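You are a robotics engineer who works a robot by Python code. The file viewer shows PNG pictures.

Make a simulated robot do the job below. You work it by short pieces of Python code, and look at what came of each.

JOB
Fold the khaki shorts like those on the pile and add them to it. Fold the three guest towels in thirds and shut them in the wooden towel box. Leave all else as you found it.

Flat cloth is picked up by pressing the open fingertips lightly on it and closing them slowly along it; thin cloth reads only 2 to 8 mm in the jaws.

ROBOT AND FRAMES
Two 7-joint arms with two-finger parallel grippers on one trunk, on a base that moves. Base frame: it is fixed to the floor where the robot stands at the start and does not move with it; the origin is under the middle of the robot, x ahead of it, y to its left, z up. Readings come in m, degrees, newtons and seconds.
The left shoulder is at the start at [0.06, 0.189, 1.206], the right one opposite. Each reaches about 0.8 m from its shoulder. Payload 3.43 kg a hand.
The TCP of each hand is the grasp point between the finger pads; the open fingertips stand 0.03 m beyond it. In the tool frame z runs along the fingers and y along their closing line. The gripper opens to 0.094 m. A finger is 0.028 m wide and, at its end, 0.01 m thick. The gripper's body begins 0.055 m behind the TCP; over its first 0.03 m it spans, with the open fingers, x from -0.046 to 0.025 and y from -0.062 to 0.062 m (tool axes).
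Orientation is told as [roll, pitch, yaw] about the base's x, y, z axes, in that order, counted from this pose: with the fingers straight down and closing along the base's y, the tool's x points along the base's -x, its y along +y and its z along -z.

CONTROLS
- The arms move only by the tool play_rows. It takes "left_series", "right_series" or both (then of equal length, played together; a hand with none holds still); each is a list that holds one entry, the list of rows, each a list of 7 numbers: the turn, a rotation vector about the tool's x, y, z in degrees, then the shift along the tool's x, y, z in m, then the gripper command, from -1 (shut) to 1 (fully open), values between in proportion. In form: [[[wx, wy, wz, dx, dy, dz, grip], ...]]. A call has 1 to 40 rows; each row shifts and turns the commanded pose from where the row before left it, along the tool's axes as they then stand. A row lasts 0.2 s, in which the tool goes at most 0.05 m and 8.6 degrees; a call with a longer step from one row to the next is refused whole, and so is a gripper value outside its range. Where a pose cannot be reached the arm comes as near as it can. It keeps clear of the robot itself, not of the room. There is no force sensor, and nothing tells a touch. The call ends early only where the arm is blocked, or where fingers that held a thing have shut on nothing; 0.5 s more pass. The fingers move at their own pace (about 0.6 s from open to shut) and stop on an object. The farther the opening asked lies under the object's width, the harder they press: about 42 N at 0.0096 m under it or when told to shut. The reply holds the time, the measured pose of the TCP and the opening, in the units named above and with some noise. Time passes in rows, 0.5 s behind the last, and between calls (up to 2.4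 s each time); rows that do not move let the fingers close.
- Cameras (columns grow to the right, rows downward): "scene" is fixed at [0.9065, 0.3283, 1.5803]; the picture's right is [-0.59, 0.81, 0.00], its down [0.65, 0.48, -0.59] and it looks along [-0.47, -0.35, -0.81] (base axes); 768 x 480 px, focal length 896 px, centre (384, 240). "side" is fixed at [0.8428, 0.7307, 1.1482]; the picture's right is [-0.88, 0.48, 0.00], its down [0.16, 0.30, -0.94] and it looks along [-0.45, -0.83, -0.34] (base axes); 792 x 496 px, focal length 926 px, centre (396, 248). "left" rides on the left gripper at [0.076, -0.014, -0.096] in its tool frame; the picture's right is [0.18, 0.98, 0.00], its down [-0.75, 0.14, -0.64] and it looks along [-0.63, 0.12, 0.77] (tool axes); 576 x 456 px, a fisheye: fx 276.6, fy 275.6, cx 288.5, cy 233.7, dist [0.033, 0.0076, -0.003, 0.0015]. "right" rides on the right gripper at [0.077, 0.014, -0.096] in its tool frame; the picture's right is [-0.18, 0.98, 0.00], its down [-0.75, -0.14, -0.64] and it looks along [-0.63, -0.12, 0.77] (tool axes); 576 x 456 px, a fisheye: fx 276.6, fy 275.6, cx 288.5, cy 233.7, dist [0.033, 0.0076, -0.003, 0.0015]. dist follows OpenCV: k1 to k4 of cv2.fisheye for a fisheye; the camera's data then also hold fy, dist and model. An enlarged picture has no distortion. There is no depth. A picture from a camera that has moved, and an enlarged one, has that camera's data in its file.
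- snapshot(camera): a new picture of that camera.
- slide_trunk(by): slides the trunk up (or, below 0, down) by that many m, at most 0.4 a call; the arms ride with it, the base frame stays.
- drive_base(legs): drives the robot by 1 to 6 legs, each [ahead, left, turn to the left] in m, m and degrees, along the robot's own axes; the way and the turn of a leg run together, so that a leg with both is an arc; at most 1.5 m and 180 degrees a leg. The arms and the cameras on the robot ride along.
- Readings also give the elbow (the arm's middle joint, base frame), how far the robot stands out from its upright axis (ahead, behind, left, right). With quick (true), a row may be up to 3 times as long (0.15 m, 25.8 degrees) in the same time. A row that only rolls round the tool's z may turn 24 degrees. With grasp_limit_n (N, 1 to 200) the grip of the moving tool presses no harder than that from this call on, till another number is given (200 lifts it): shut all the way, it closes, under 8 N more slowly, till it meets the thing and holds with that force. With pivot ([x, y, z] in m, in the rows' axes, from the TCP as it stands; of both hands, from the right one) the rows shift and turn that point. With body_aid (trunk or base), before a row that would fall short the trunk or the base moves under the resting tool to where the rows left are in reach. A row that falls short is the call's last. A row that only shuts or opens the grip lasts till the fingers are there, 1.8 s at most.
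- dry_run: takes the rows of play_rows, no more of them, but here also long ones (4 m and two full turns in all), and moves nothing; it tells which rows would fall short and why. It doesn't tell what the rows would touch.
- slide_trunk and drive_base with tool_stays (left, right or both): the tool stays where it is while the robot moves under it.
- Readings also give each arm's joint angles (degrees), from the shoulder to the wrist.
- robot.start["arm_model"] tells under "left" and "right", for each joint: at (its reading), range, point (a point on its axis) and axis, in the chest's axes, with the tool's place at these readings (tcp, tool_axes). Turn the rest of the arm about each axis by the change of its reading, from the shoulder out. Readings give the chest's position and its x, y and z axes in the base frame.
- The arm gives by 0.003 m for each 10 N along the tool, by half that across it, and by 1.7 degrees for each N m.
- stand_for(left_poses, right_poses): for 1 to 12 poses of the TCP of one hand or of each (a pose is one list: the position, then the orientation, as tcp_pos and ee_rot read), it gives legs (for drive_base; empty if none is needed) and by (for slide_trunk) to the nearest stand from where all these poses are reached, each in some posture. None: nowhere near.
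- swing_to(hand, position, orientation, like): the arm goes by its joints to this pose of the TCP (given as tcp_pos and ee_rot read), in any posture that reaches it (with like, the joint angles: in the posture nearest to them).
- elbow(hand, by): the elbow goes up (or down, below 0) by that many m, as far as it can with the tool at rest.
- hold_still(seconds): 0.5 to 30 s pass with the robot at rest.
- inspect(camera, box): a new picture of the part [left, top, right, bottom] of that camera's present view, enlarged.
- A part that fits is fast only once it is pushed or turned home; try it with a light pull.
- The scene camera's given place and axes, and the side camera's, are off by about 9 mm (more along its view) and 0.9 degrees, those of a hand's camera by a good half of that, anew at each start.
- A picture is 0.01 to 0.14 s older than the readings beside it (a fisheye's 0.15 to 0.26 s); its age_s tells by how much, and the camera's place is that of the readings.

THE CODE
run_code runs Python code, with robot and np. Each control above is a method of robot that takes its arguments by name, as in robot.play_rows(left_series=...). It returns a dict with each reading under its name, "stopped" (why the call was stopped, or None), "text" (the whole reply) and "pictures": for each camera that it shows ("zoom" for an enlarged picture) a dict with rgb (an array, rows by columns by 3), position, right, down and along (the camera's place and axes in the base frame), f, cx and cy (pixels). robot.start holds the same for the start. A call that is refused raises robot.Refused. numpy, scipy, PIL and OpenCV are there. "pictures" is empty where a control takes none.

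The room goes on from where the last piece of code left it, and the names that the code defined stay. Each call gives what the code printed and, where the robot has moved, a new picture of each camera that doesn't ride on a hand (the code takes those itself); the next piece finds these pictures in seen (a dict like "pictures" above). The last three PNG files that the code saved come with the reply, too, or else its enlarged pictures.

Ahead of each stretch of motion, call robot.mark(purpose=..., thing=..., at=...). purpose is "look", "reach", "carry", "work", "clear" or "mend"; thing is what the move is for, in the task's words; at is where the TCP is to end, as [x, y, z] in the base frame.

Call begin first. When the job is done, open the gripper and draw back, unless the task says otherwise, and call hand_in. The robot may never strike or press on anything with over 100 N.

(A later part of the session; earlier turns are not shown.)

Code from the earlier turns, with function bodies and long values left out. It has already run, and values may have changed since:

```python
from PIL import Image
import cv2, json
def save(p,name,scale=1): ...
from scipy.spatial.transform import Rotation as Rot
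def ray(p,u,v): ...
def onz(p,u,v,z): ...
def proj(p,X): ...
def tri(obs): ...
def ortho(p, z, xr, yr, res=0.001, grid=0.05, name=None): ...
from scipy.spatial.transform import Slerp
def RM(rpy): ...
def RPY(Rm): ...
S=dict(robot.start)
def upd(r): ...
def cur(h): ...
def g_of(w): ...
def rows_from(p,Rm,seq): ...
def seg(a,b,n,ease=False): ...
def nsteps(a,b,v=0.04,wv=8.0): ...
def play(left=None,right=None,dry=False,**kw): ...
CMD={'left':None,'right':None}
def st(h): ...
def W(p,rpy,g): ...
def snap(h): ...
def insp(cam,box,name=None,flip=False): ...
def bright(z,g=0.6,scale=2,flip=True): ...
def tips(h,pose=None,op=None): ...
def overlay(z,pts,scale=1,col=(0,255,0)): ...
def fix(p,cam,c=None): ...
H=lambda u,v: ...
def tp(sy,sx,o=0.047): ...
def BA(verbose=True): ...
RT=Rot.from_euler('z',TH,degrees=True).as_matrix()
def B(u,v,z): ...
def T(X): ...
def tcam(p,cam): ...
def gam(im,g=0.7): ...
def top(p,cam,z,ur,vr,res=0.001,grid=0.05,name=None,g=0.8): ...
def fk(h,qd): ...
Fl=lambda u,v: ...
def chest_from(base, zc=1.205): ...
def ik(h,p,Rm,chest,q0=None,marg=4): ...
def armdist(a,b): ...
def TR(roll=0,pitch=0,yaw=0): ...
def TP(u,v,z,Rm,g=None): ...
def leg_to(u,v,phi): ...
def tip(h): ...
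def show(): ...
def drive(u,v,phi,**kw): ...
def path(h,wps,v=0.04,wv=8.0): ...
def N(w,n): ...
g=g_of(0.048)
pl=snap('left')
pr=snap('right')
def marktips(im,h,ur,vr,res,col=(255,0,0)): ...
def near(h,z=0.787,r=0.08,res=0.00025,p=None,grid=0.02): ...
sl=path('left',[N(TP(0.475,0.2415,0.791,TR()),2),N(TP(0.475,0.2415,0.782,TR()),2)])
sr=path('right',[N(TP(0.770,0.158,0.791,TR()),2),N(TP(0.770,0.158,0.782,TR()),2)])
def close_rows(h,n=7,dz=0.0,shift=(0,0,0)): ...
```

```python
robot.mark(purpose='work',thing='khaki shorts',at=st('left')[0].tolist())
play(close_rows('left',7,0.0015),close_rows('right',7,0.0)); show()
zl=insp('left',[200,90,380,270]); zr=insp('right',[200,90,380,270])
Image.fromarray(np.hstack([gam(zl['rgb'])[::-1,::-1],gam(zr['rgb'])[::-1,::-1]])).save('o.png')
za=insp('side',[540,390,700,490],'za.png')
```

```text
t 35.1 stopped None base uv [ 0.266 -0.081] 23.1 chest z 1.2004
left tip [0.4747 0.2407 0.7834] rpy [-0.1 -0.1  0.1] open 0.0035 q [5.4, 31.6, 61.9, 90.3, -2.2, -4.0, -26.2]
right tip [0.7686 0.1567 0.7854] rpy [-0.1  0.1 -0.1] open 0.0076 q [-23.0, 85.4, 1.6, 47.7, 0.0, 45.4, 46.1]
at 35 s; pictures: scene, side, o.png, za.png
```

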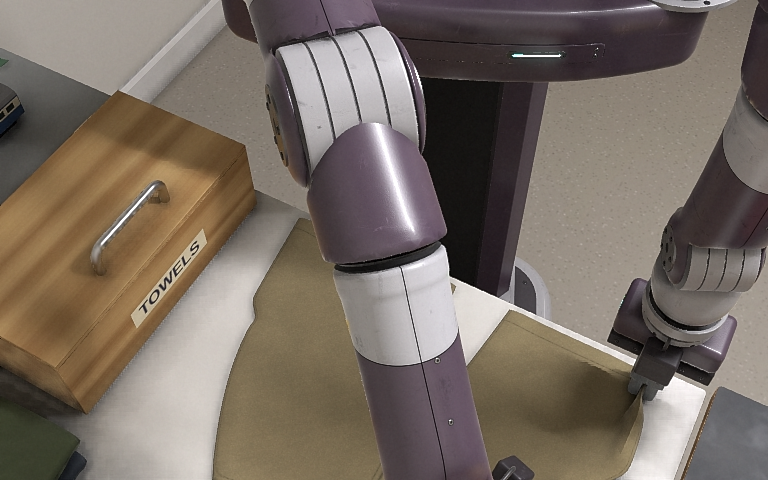

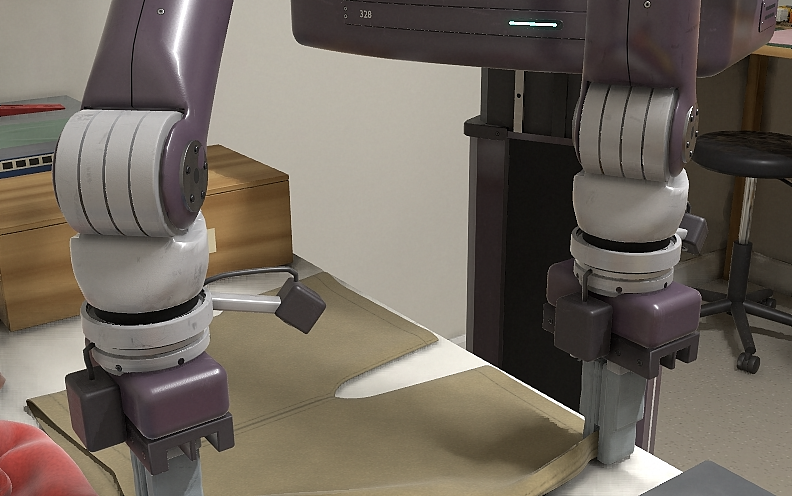

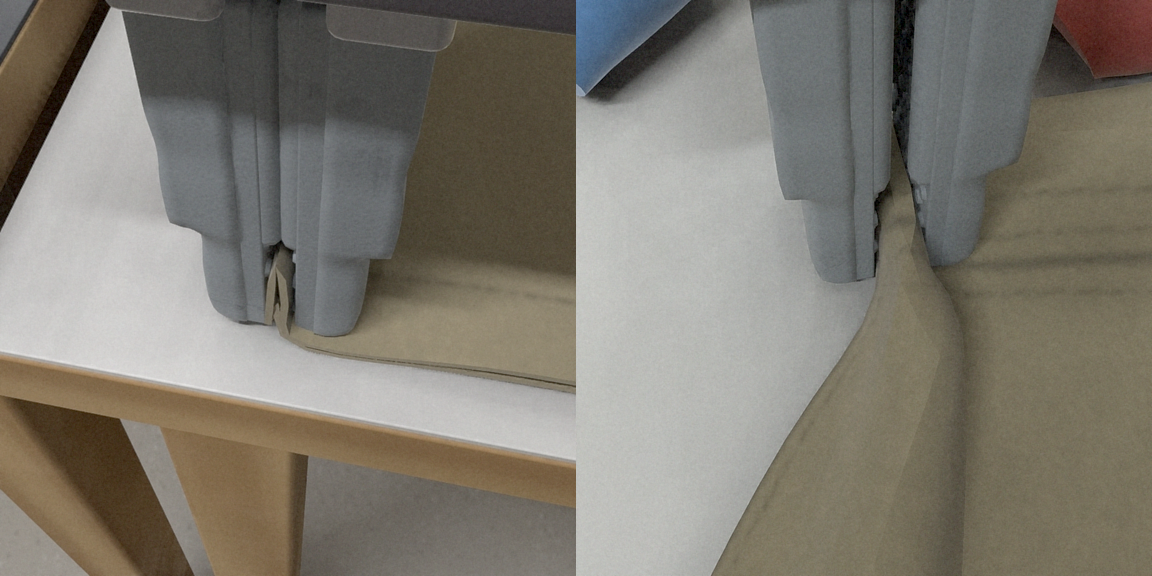

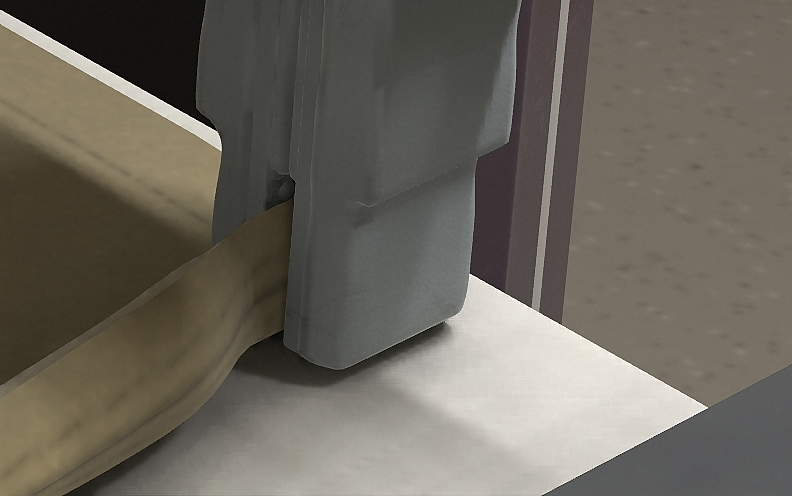

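```python
vc=0.083
def arc(u,r,vc,a0,a1,n,roll0,roll1,hf=0.8,z0=0.79):
    out=[]
    for i in range(1,n+1):
        t=i/n;a=np.radians(a0+(a1-a0)*t)
        out.append(TP(u,vc+r*np.cos(a),z0+hf*r*np.sin(a),TR(roll0+(roll1-roll0)*t),-1.))
    return out
sl=path('left',[N(TP(0.476,0.25,0.795,TR()),1),N(TP(0.476,0.26,0.815,TR()),1)])+arc(0.476,0.18,vc,10,125,11,0,0)
sr=path('right',[N(TP(0.769,0.167,0.795,TR(2)),1),N(TP(0.769,0.178,0.805,TR(4)),1)])+arc(0.769,0.097,vc,10,125,11,4,22)
print(play(sl,sr,dry=True))
robot.mark(purpose='work',thing='khaki shorts',at=sl[-1][0].tolist())
r=play(sl,sr); show()
def fixed(ur=(0.42,0.86),vr=(-0.26,0.32),z=0.787,res=0.0007,name='o.png'):
    a=top(robot.snapshot(camera='scene')['pictures']['scene'],'scene',z,ur,vr,res)
    b=top(robot.snapshot(camera='side')['pictures']['side'],'side',z,ur,vr,res)
    Image.fromarray(np.hstack([a,b])).save(name)
fixed()
def hands(name='h.png'):
    global pl,pr
    pl=snap('left');pr=snap('right')
    im=Image.fromarray(np.hstack([gam(pl['rgb'],.8)[::-1,::-1][100:],gam(pr['rgb'],.8)[::-1,::-1][100:]]))
    im.resize((int(im.width*1.5),int(im.height*1.5)),Image.LANCZOS).save(name)
hands()
```

```text
left hand would fall short: row 10, 11, 12, 13 (row 10: the arm would meet the robot's body; short by 0.033 m and 0.0 degrees; the last pose is in reach with the trunk moved by 0.1 m; with body_aid the robot looks for a place from which the rows are in reach)
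!! left off by [-0.0162  0.1256  0.0256]
!! right off by [-0.0066  0.05    0.0155]
t 37.7 stopped None base uv [ 0.266 -0.081] 23.1 chest z 1.2002
left tip [0.4759 0.1064 0.9336] rpy [ 0.  -0.1  0.1] open 0.0035 q [-26.4, 0.3, 51.3, 118.8, -0.4, 9.4, 3.8]
right tip [0.7688 0.0753 0.8682] rpy [16.9  0.  -0.1] open 0.007 q [-9.3, 50.1, 21.9, 80.7, 39.3, 22.8, -3.4]
at 38 s; pictures: scene, side, o.png, h.png
```

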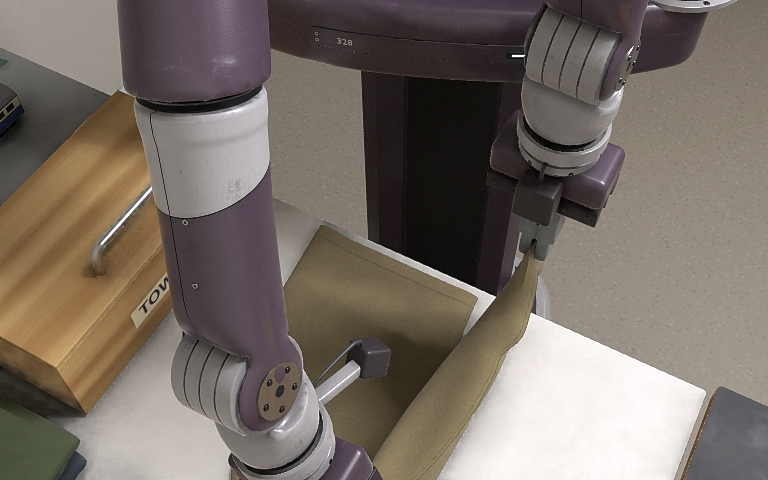

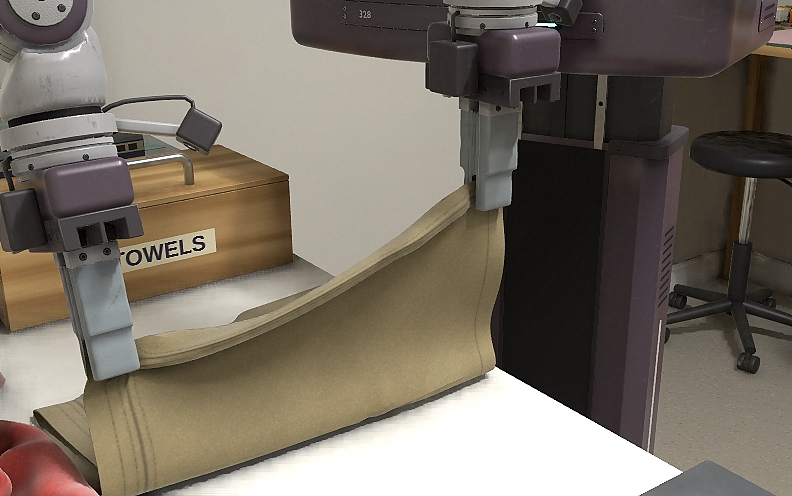

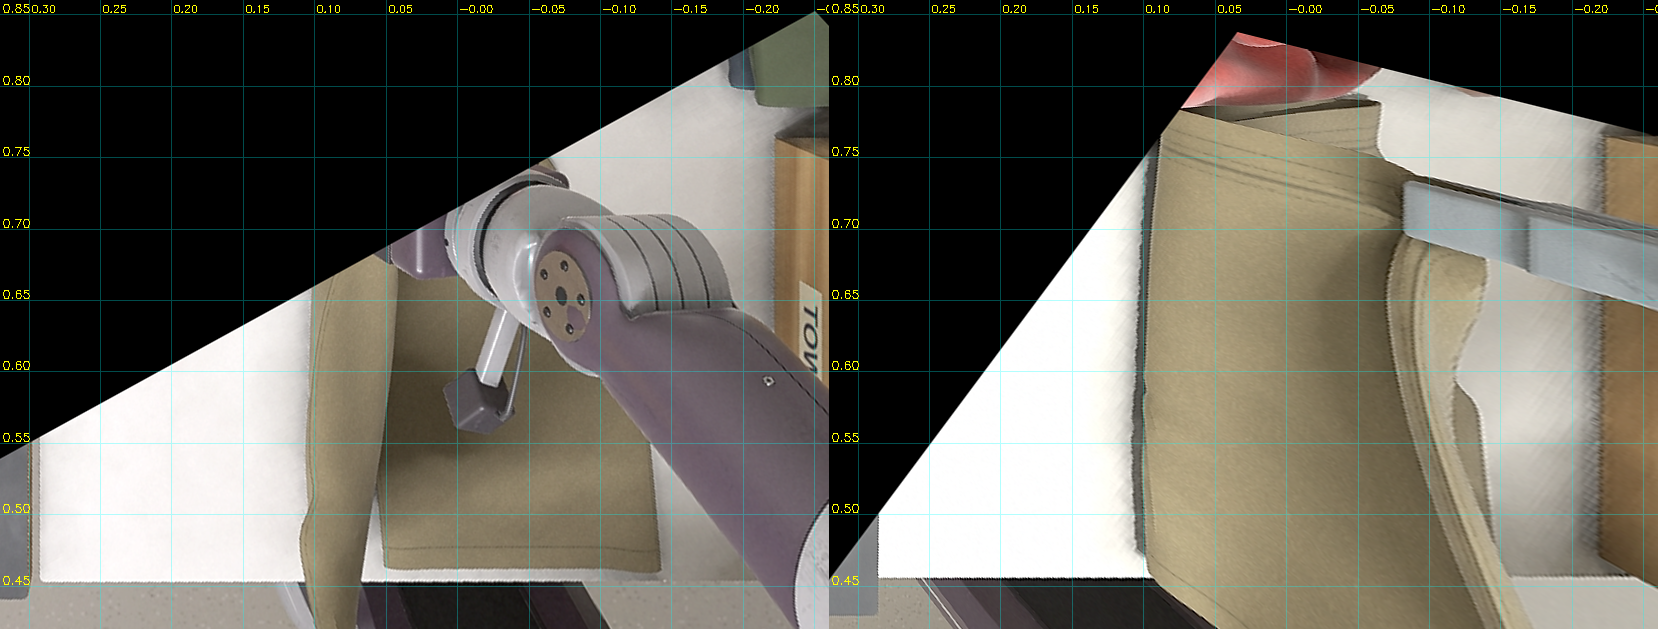

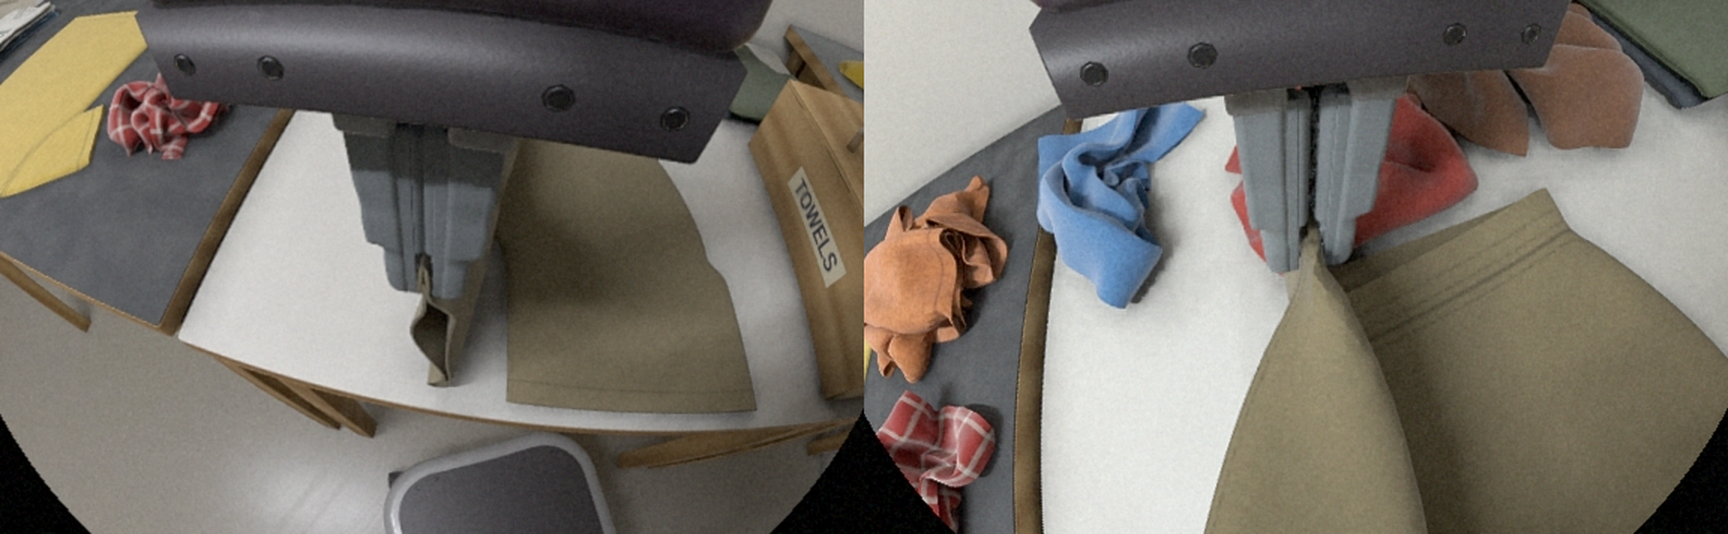

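```python
_play=play
def play(left=None,right=None,dry=False,force=False,**kw):
    if dry: return _play(left,right,dry=True)
    if not force:
        t=_play(left,right,dry=True)
        if 'fall short' in t: raise RuntimeError(t)
    r=_play(left,right,**kw)
    for h,s in(('left',left),('right',right)):
        if s and np.linalg.norm(cur(h)[0]-s[-1][0])>0.012: CMD[h]=None; print('fell short?',h,[l for l in r['text'].split('\n') if 'short' in l or 'row' in l])
    return r
print(r['text'])
CMD['left']=CMD['right']=None
for zmid,yaw in((0.89,0),(0.87,0)):
    sl=path('left',[N(TP(0.476,0.04,zmid+0.01,TR(0,0,yaw)),2),N(TP(0.476,-0.04,0.85,TR(0,0,yaw)),3),N(TP(0.476,-0.098,0.80,TR(0,0,yaw)),3)])
    sr=path('right',[N(TP(0.769,0.05,0.855,TR(22)),2),N(TP(0.769,0.015,0.83,TR(28)),3),N(TP(0.769,-0.015,0.803,TR(32)),3)])
    print(play(sl,sr,dry=True))
```

```text
clock: 37.7
left_tcp_pos: [0.4585, 0.166, 0.9636]
left_ee_rot: [0.0, -0.1, 7.4]
left_opening: 0.0035
left_joint angles: [-26.4, 0.3, 51.3, 118.8, -0.4, 9.4, 3.8]
left_elbow: [0.3781, 0.1591, 1.4311]
left hand out of reach, approached as far as the arm can: row 10 (row 10: the arm would meet the robot's body; short by 0.033 m and 0.0 degrees)
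right_tcp_pos: [0.7541, 0.1637, 0.8969]
right_ee_rot: [16.9, 0.0, 7.2]
right_opening: 0.007
right_joint angles: [-9.3, 50.1, 21.9, 80.7, 39.3, 22.8, -3.4]
right_elbow: [0.6411, 0.0041, 1.3189]
left joints allow a turn about the tool's z of: [320.0, 0.0]
right joints allow a turn about the tool's z of: [180.0, -180.0]
trunk travel left (down, up): [-0.774, 0.216]
robot x, y, heading: [0.2738, -0.0469, 30.4]
stands out: [0.56, 0.26, 0.28, 0.26]
chest position: [0.2769, -0.0431, 1.2002]
chest axes: [[0.8629, 0.5054, -0.0017], [-0.5054, 0.8629, -0.0001], [0.0014, 0.001, 1.0]]
left hand would fall short: row 1, 2, 3, 4, 5, 6, 7, 8 (row 1: the arm would meet the robot's body; short by 0.036 m and 0.0 degrees; no clear posture reaches the last pose from here; it does with the base -0.1 m ahead and 0.0 to the left; it does with the tool turned by [-15.0, -2.0, 0.0] degrees about the base axes; with body_aid the robot looks for a place from which the rows are in reach)
left hand would fall short: row 1, 2, 3, 4, 5, 6, 7, 8 (row 1: the arm would meet the robot's body; short by 0.041 m and 0.0 degrees; no clear posture reaches the last pose from here; it does with the base -0.1 m ahead and 0.0 to the left; it does with the tool turned by [-15.0, -2.0, 0.0] degrees about the base axes; with body_aid the robot looks for a place from which the rows are in reach)
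at 38 s; pictures: scene, side
```

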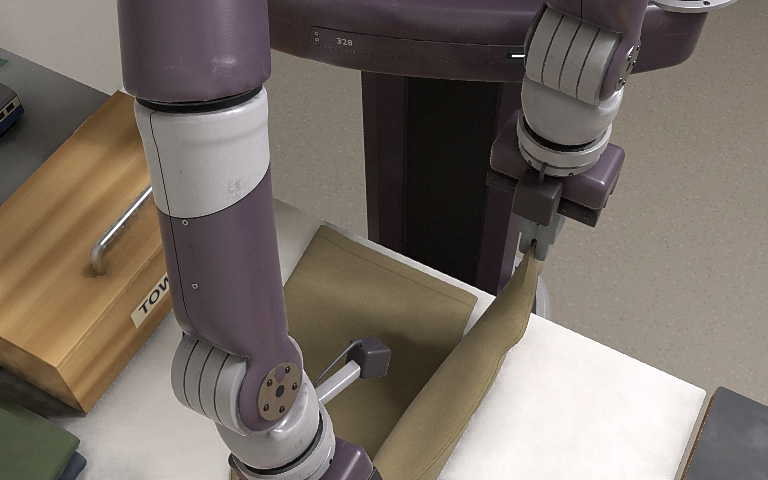

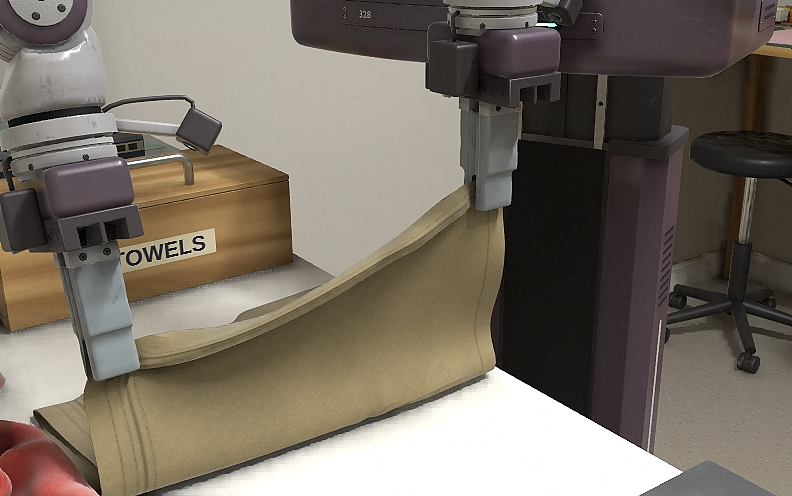

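```python
for base in((0.183,-0.116,23),(0.18,-0.09,23),(0.19,-0.10,28),(0.175,-0.08,18)):
    ch=chest_from(base,1.2); out=[]
    ql=S['left_joint angles'];qr=S['right_joint angles']
    for (pa,pb) in((st('left'),st('right')),(TP(.476,0.0,.88,TR()),TP(.769,.03,.84,TR(25))),(TP(.476,-.098,.8,TR(0)),TP(.769,-.015,.803,TR(32))),(TP(.476,-.13,.795,TR(0)),TP(.769,-.06,.80,TR(32)))):
        ql,el,A=ik('left',pa[0],pa[1],ch,ql); qr,er,Bq=ik('right',pb[0],pb[1],ch,qr)
        out.append((round(el,1),round(er,1),round(float(armdist(A,Bq)),3),(ch[1].T@(A[5]-ch[0])).round(2).tolist()))
    print(base,out)
```

```text
(0.183, -0.116, 23) [(0.0, 0.0, 0.242, [0.36, 0.09, -0.03]), (0.0, 0.0, 0.208, [0.32, -0.01, -0.08]), (0.0, 0.0, 0.17, [0.28, -0.1, -0.16]), (0.0, 0.0, 0.165, [0.26, -0.13, -0.17])]
(0.18, -0.09, 23) [(0.0, 0.0, 0.238, [0.35, 0.07, -0.03]), (0.0, 0.0, 0.2, [0.31, -0.03, -0.08]), (0.0, 0.0, 0.162, [0.27, -0.12, -0.16]), (0.0, 0.0, 0.154, [0.26, -0.15, -0.17])]
(0.19, -0.1, 28) [(0.0, 0.0, 0.246, [0.35, 0.05, -0.03]), (0.0, 0.0, 0.206, [0.3, -0.05, -0.08]), (0.0, 0.0, 0.163, [0.25, -0.13, -0.16]), (0.0, 0.0, 0.152, [0.24, -0.16, -0.17])]
(0.175, -0.08, 18) [(0.0, 0.0, 0.23, [0.34, 0.08, -0.03]), (0.0, 0.0, 0.193, [0.31, -0.02, -0.08]), (0.0, 0.0, 0.157, [0.28, -0.11, -0.16]), (0.0, 0.0, 0.153, [0.27, -0.14, -0.17])]
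at 38 s; pictures: none, as the robot has not moved
```

```python
robot.mark(purpose='work',thing='khaki shorts',at=TP(0.476,-0.098,0.80,TR())[0].tolist())
r=robot.drive_base(legs=[[-0.09,0,0]],tool_stays='both'); upd(r); CMD['left']=CMD['right']=None; show()
sl=path('left',[N(TP(0.476,0.04,0.91,TR()),2),N(TP(0.476,-0.04,0.86,TR()),3),N(TP(0.476,-0.096,0.803,TR()),4)])
sr=path('right',[N(TP(0.769,0.05,0.86,TR(22)),2),N(TP(0.769,0.015,0.835,TR(28)),3),N(TP(0.769,-0.013,0.806,TR(32)),4)])
r=play(sl,sr); show(); fixed(); hands()
```

```text
t 41.1 stopped None base uv [ 0.18  -0.112] 23.1 chest z 1.2001
left tip [0.4719 0.1051 0.9338] rpy [ 0.1 -0.1  0.2] open 0.0035 q [-19.1, 11.9, 45.2, 103.4, -0.4, 19.3, -3.5]
right tip [0.7655 0.0748 0.8684] rpy [17.  0.  0.] open 0.007 q [-7.7, 69.0, 7.6, 58.1, 23.6, 38.7, 13.2]
t 44.1 stopped None base uv [ 0.18  -0.112] 23.1 chest z 1.2002
left tip [ 0.4764 -0.0971  0.8033] rpy [ 0.1 -0.2  0.2] open 0.0035 q [-53.1, 40.8, 46.1, 80.1, -1.2, 12.8, 31.4]
right tip [ 0.7691 -0.0122  0.8059] rpy [32.  -0.1 -0. ] open 0.007 q [7.4, 68.3, 22.8, 58.3, 59.0, 36.4, -34.8]
at 44 s; pictures: scene, side, o.png, h.png
```

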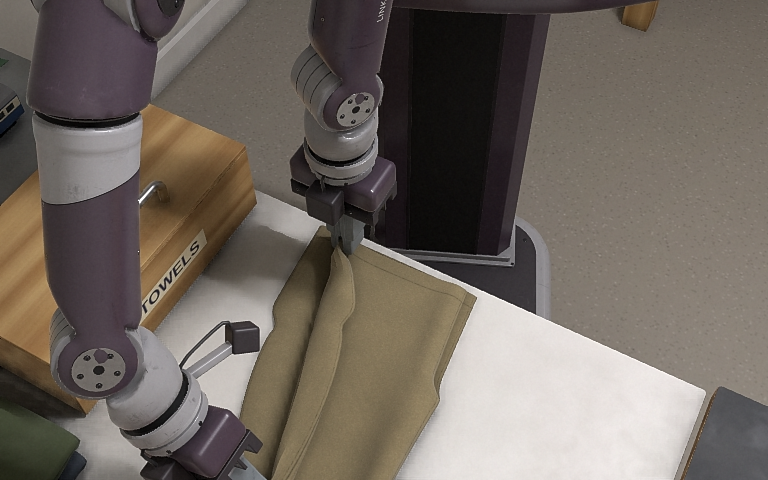

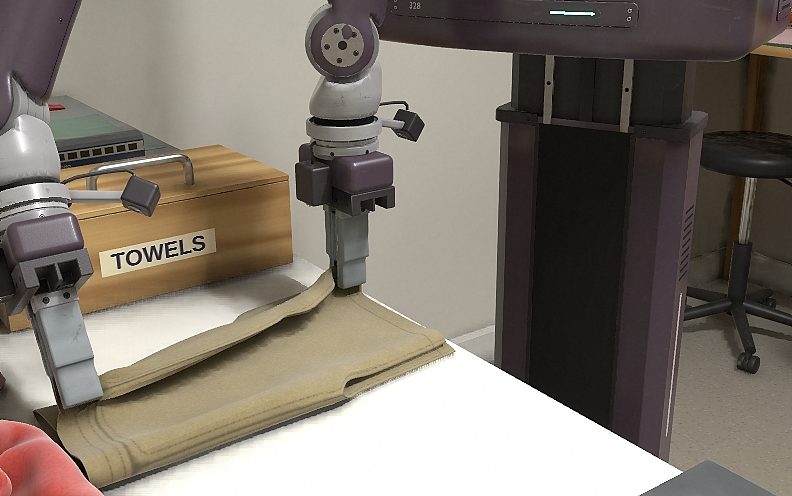

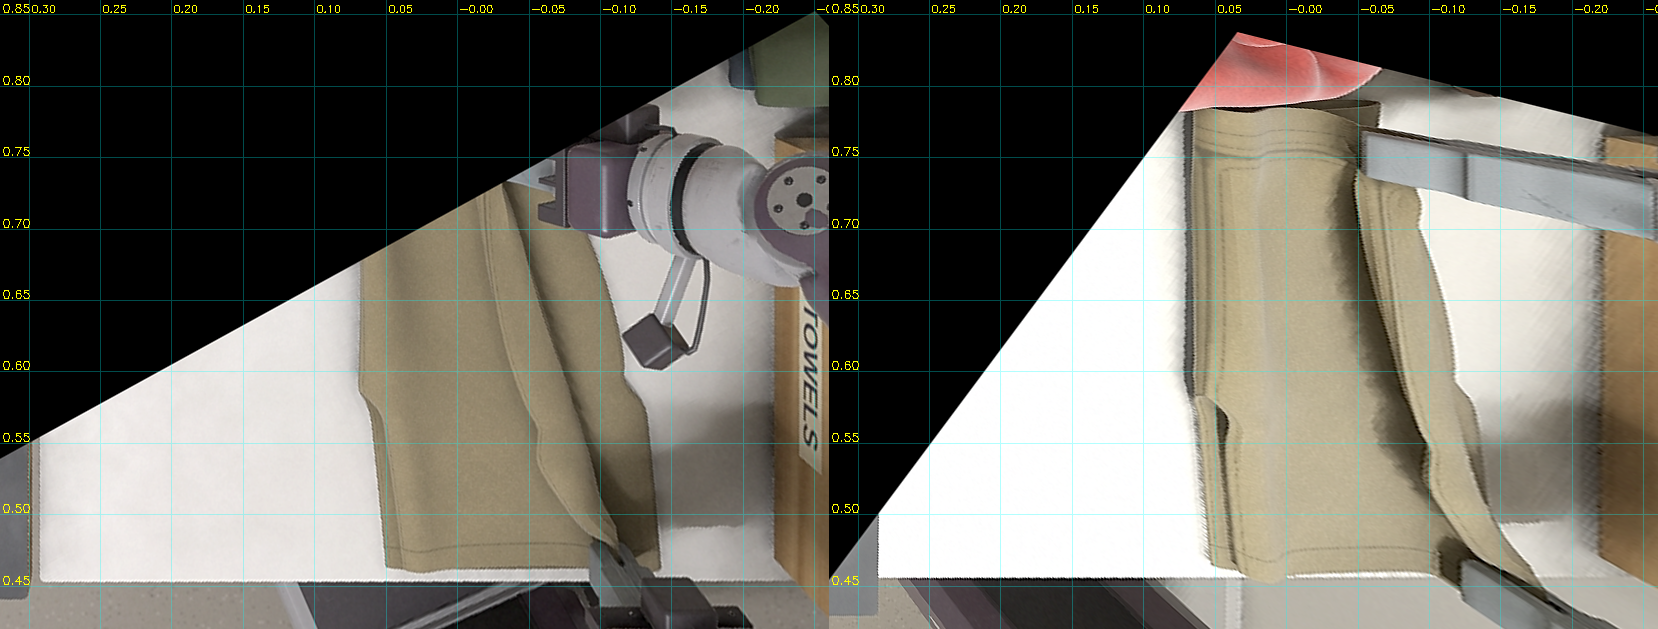

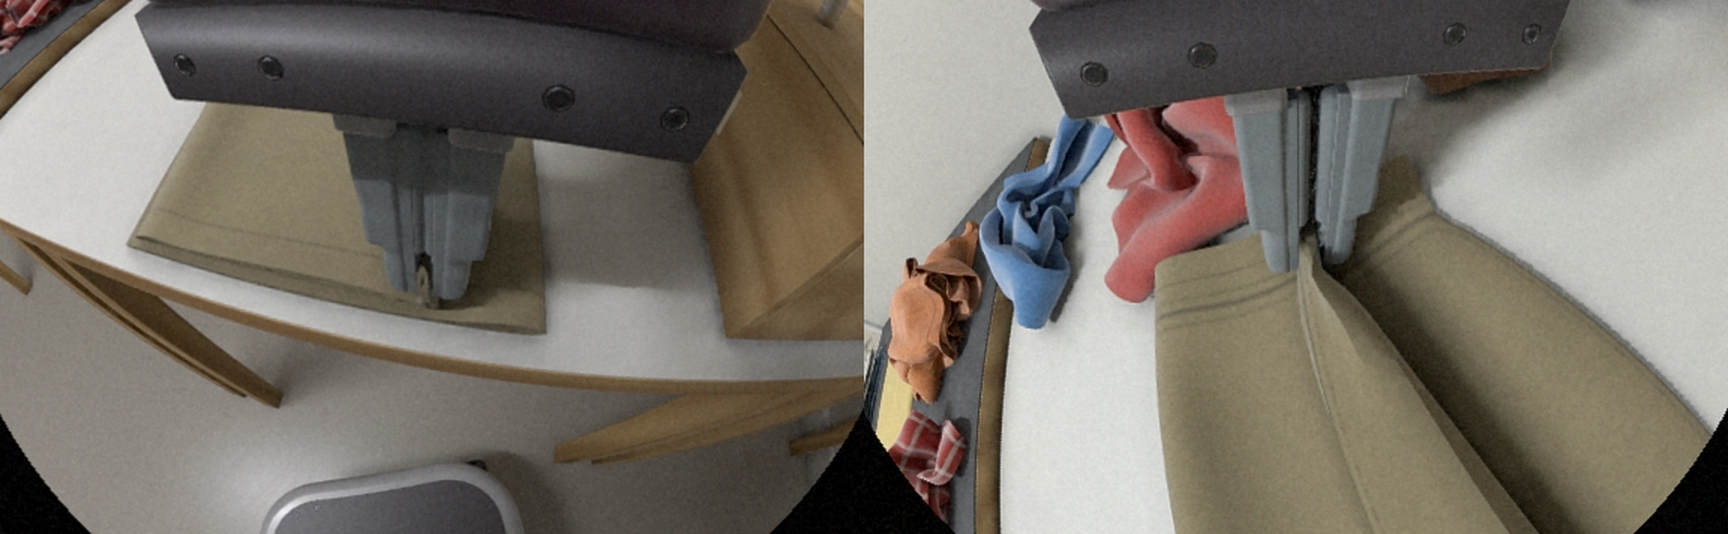

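```python
sl=path('left',[N(TP(0.476,-0.092,0.795,TR()),1),N(TP(0.476,-0.108,0.795,TR(),g_of(0.035)),3),N(TP(0.476,-0.122,0.796,TR(),g_of(0.035)),2)])
sr=path('right',[N(TP(0.769,-0.009,0.80,TR(28)),1),N(TP(0.769,-0.025,0.802,TR(15),g_of(0.035)),3),N(TP(0.769,-0.04,0.802,TR(8),g_of(0.035)),2)])
robot.mark(purpose='clear',thing='khaki shorts',at=sl[-1][0].tolist())
r=play(sl,sr); show(); hands()
```

```text
t 46.5 stopped None base uv [ 0.18  -0.112] 23.2 chest z 1.2002
left tip [ 0.4755 -0.1212  0.7958] rpy [0.3 0.1 0.2] open 0.0354 q [-56.4, 43.9, 44.5, 76.9, -0.9, 14.8, 34.4]
right tip [ 0.7697 -0.0389  0.8016] rpy [ 8.2  0.2 -0.1] open 0.0351 q [0.2, 71.4, 11.1, 62.5, 14.2, 32.6, 11.2]
at 47 s; pictures: scene, side, h.png
```

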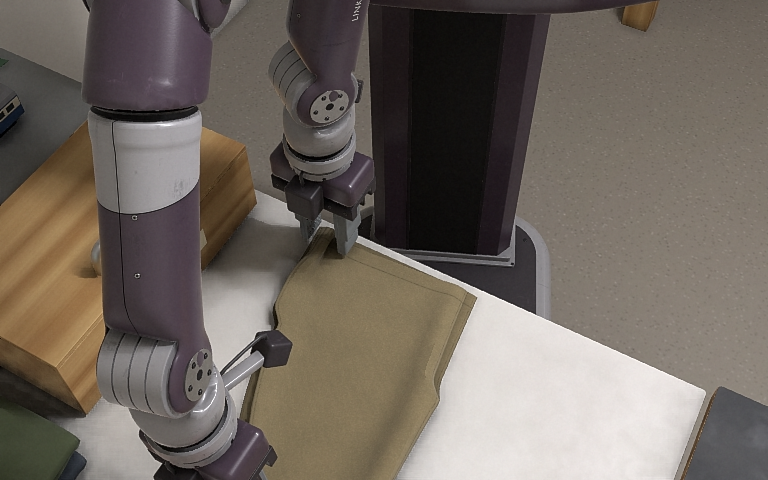

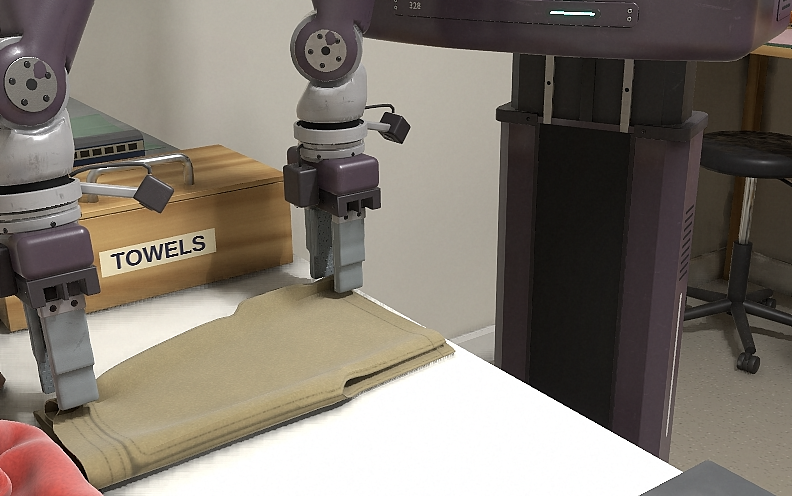

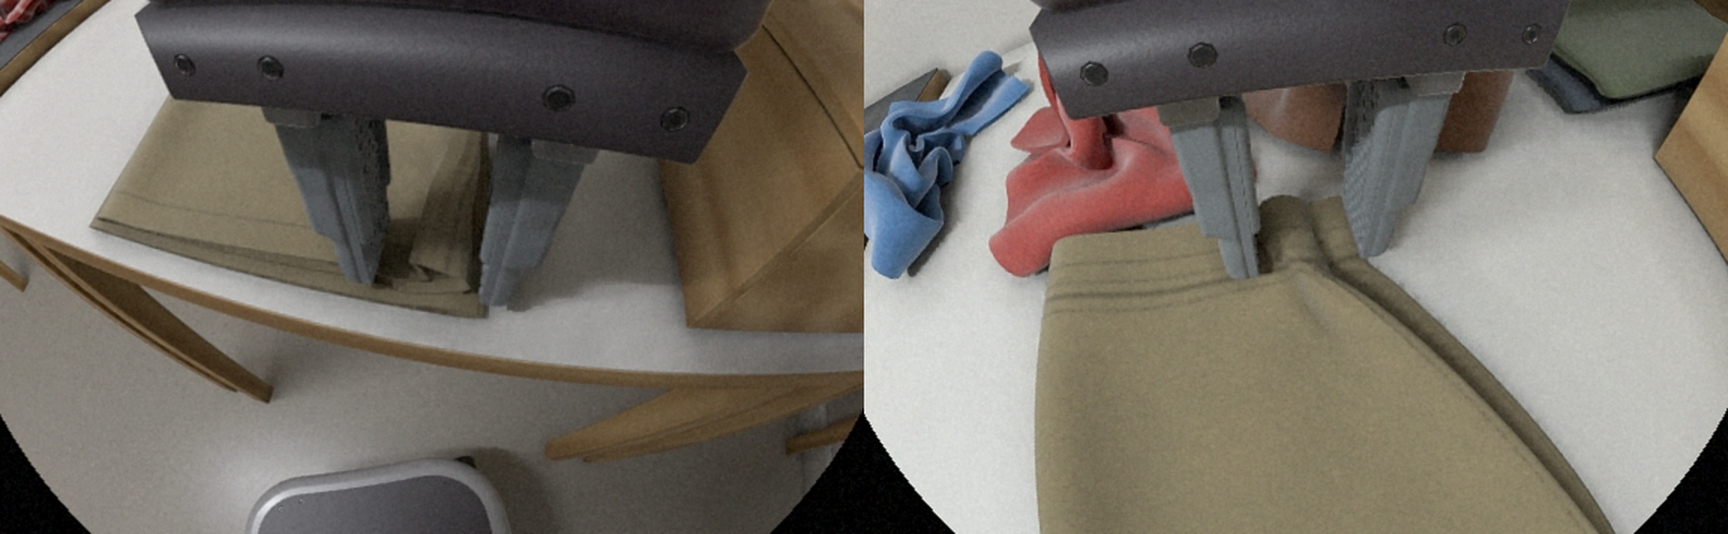

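```python
def handz(name='h.png',box=[200,90,380,270]):
    global zl,zr
    zl=insp('left',box); zr=insp('right',box)
    Image.fromarray(np.hstack([gam(zl['rgb'])[::-1,::-1],gam(zr['rgb'])[::-1,::-1]])).save(name)
handz()
```

```text
at 47 s; pictures: h.png
```

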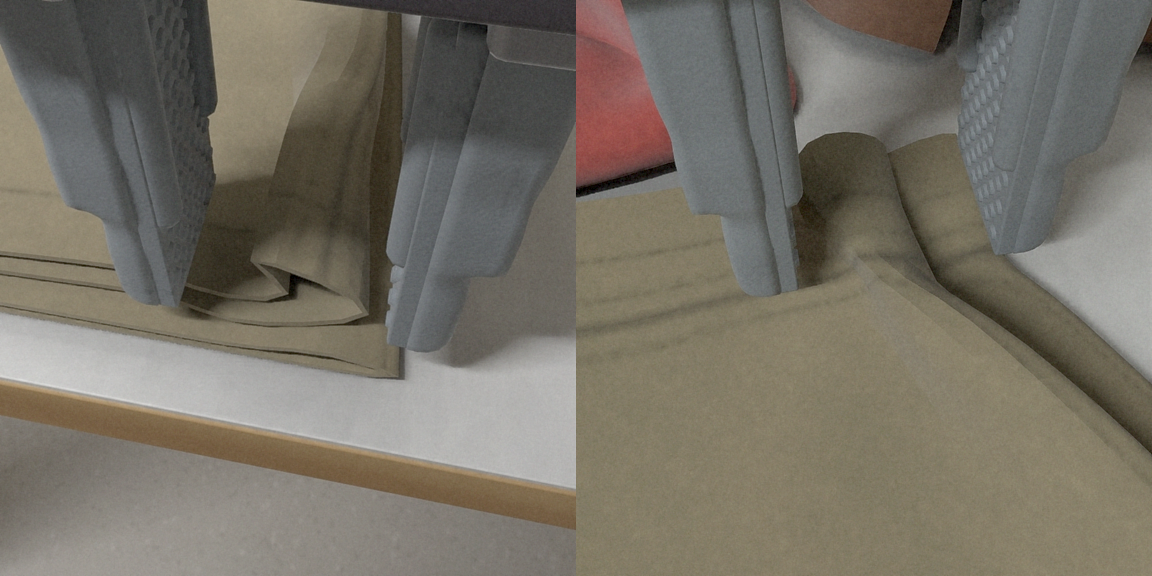

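```python
from scipy.interpolate import CubicSpline, PchipInterpolator
def flow(h,wps,v=0.04,wv=7.5,n=None):
    """smooth path through waypoints (p,R,g); rows spaced evenly, eased at the end"""
    P=[st(h)]
    for w in wps: P.append((w[0],w[1],P[-1][2] if w[2] is None else w[2]))
    d=[0]
    for a,b in zip(P[:-1],P[1:]):
        d.append(d[-1]+max(np.linalg.norm(b[0]-a[0])/v,np.degrees(Rot.from_matrix(a[1].T@b[1]).magnitude())/wv,0.3))
    d=np.array(d); cs=PchipInterpolator(d,np.array([p[0] for p in P])); sl_=Slerp(d,Rot.from_matrix(np.array([p[1] for p in P])))
    k=max(n or 0,int(np.ceil(d[-1])))
    while True:
        t=np.linspace(0,1,k+1)[1:]; s=d[-1]*(0.75*t+0.25*(3*t**2-2*t**3)); s[-1]=d[-1]
        out=[(cs(x),sl_(x).as_matrix(),float(np.interp(x,d,[p[2] for p in P]))) for x in s]
        rw=np.array(rows_from(P[0][0],P[0][1],out))
        if np.linalg.norm(rw[:,3:6],axis=1).max()<0.049 and np.linalg.norm(rw[:,:3],axis=1).max()<8.5: return out
        k+=1
def both(wl,wr,**kw):
    n=max(len(flow('left',wl,**kw)),len(flow('right',wr,**kw)))
    return flow('left',wl,n=n,**kw),flow('right',wr,n=n,**kw)
sl,sr=both([TP(0.476,-0.115,0.84,TR()),TP(0.48,0.05,0.92,TR(0,-5,5)),TP(0.50,0.22,0.96,TR(0,-10,0),1.0)],
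           [TP(0.765,-0.04,0.835,TR(4,0,-10)),TP(0.68,-0.03,0.86,TR(0,0,-55)),TP(0.598,-0.028,0.825,TR(0,0,-90),g_of(0.07))])
print(len(sl))
robot.mark(purpose='reach',thing='khaki shorts',at=sr[-1][0].tolist())
r=play(sl,sr); show(); fixed(); hands()
Image.fromarray(near('right',0.79,0.13,0.0003)).save('n.png')
```

```text
13
t 50.3 stopped None base uv [ 0.18  -0.112] 23.2 chest z 1.2002
left tip [0.4999 0.2204 0.9595] rpy [ -0.  -10.1  -0.1] open 0.094 q [1.9, 9.2, 45.9, 99.0, 14.7, 17.3, -38.9]
right tip [ 0.5981 -0.0267  0.8248] rpy [ -0.1  -0.1 -89.8] open 0.0697 q [-16.6, 48.3, 25.1, 94.4, -0.1, 12.2, 129.6]
at 50 s; pictures: scene, side, o.png, h.png, n.png
```

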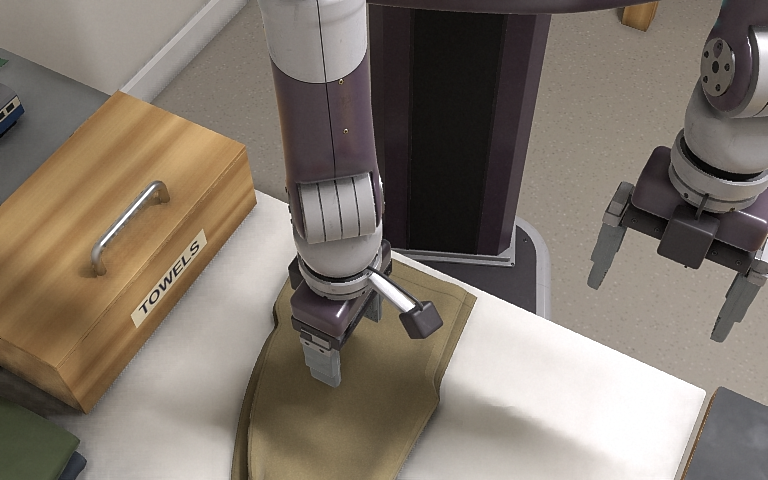

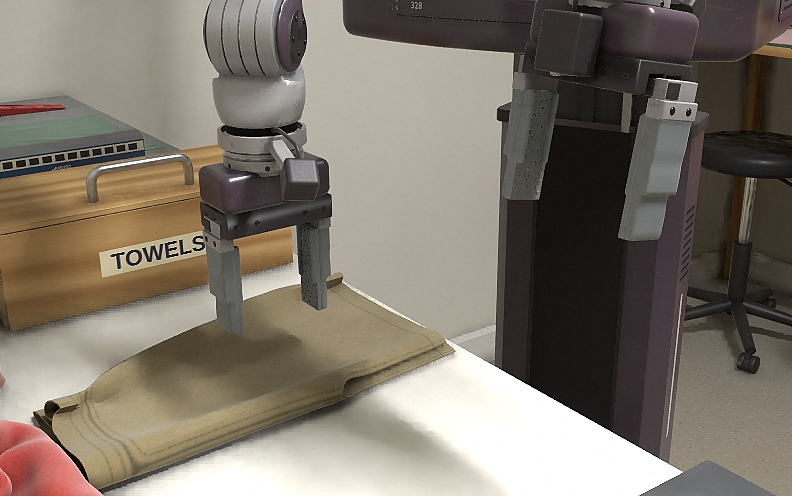

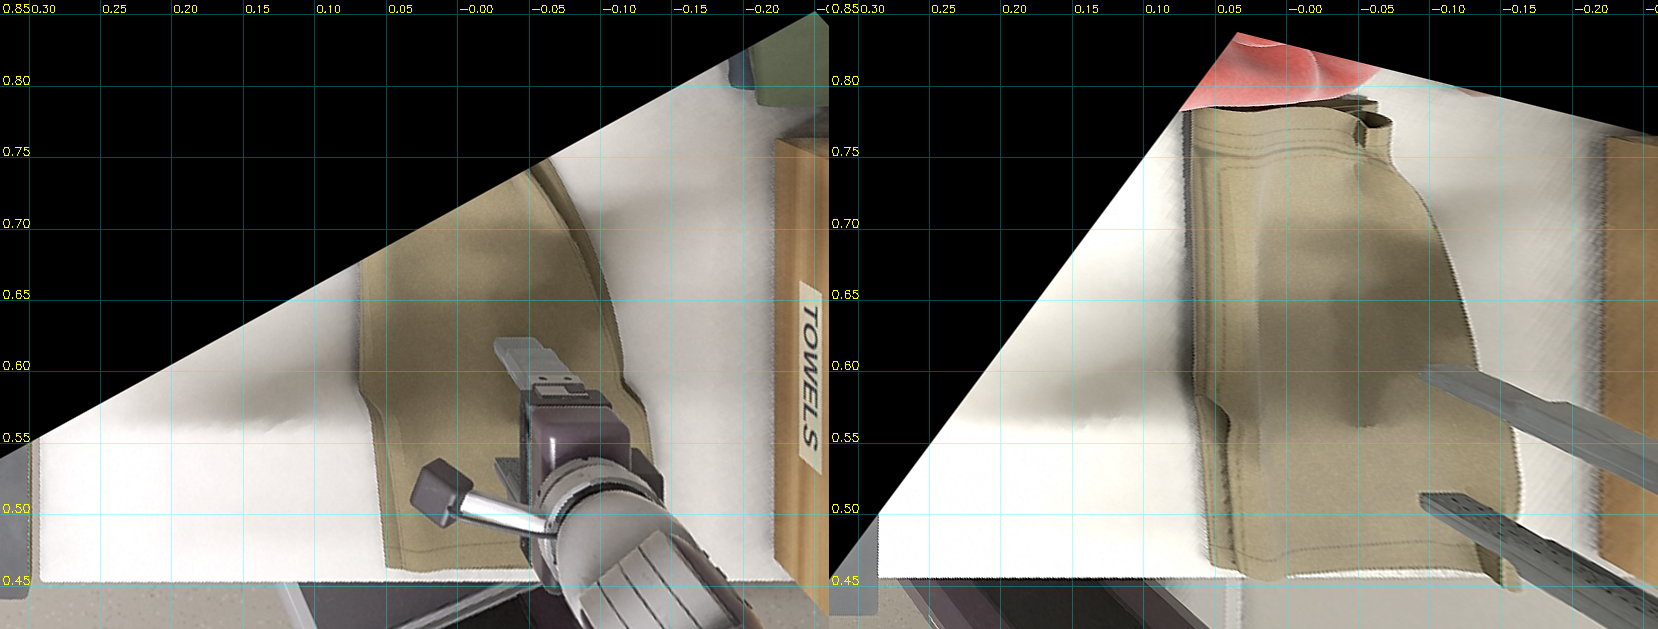

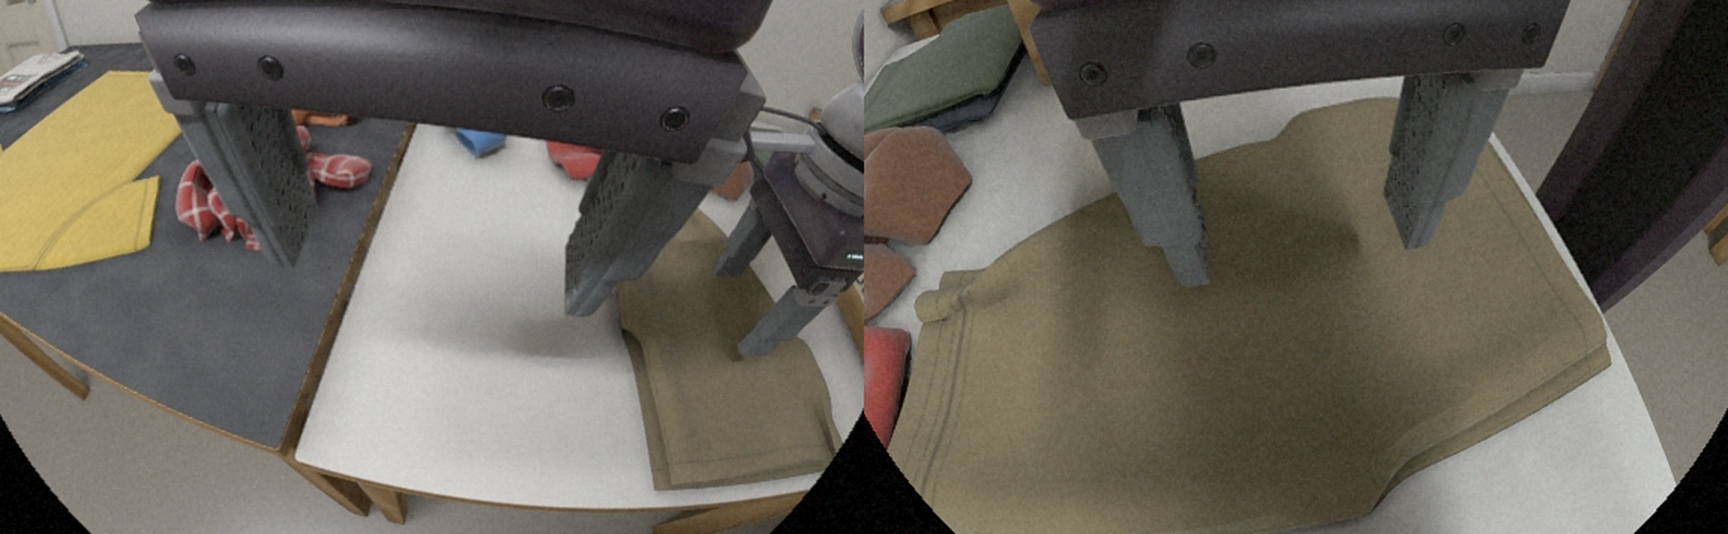

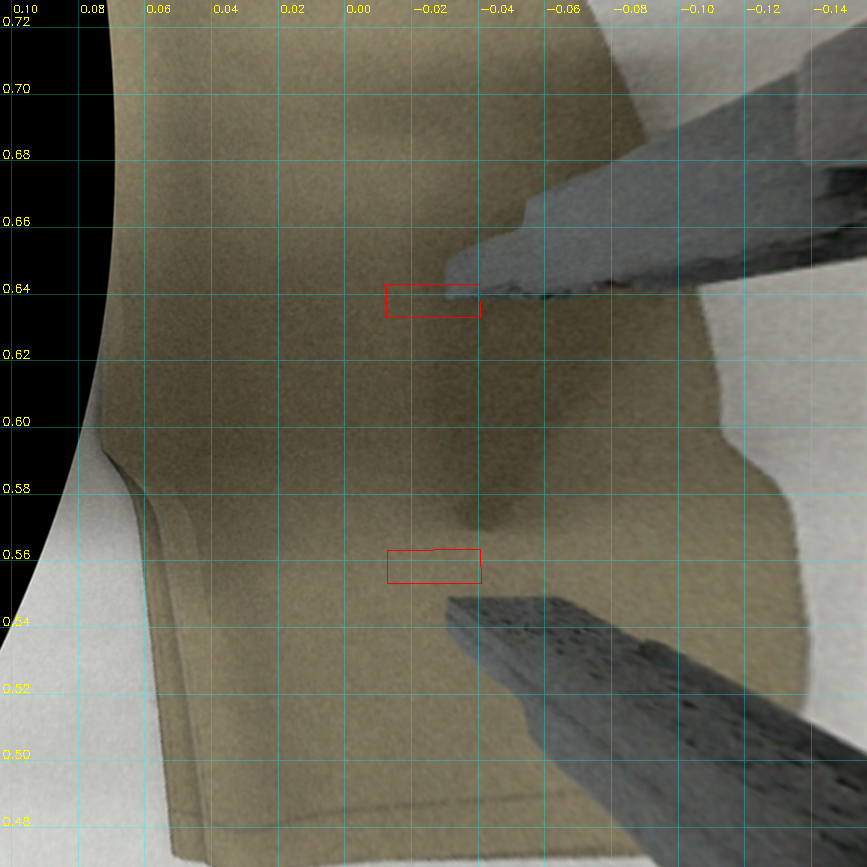

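```python
Rc=TR(0,0,-90)
sr=path('right',[N(TP(0.602,-0.028,0.797,Rc),1),N(TP(0.602,-0.028,0.7835,Rc),3)])
r=play(None,sr); show()
robot.mark(purpose='work',thing='khaki shorts',at=sr[-1][0].tolist())
r=play(None,close_rows('right',8,0.0,(0,0.004,0))); show(); print(r['text'].split('\n')[0]); fixed(); handz()
```

```text
t 51.3 stopped None base uv [ 0.18  -0.112] 23.1 chest z 1.2004
left tip [0.4995 0.2204 0.9597] rpy [ -0.1 -10.1  -0.1] open 0.094 q [1.9, 9.2, 45.9, 99.0, 14.7, 17.2, -38.9]
right tip [ 0.6026 -0.0271  0.7857] rpy [  0.    0.  -89.7] open 0.0697 q [-16.1, 55.3, 25.6, 88.8, -0.2, 10.2, 129.3]
t 54.9 stopped None base uv [ 0.18  -0.112] 23.1 chest z 1.2
left tip [0.4995 0.2203 0.9596] rpy [ -0.  -10.1  -0.1] open 0.094 q [1.9, 9.2, 45.9, 98.9, 14.7, 17.3, -38.9]
right tip [ 0.6028 -0.0229  0.7864] rpy [ -0.2   0.  -90.2] open 0.0089 q [-16.5, 55.7, 25.2, 88.2, 0.4, 11.0, 129.5]
clock: 54.9
at 55 s; pictures: scene, side, o.png, h.png
```

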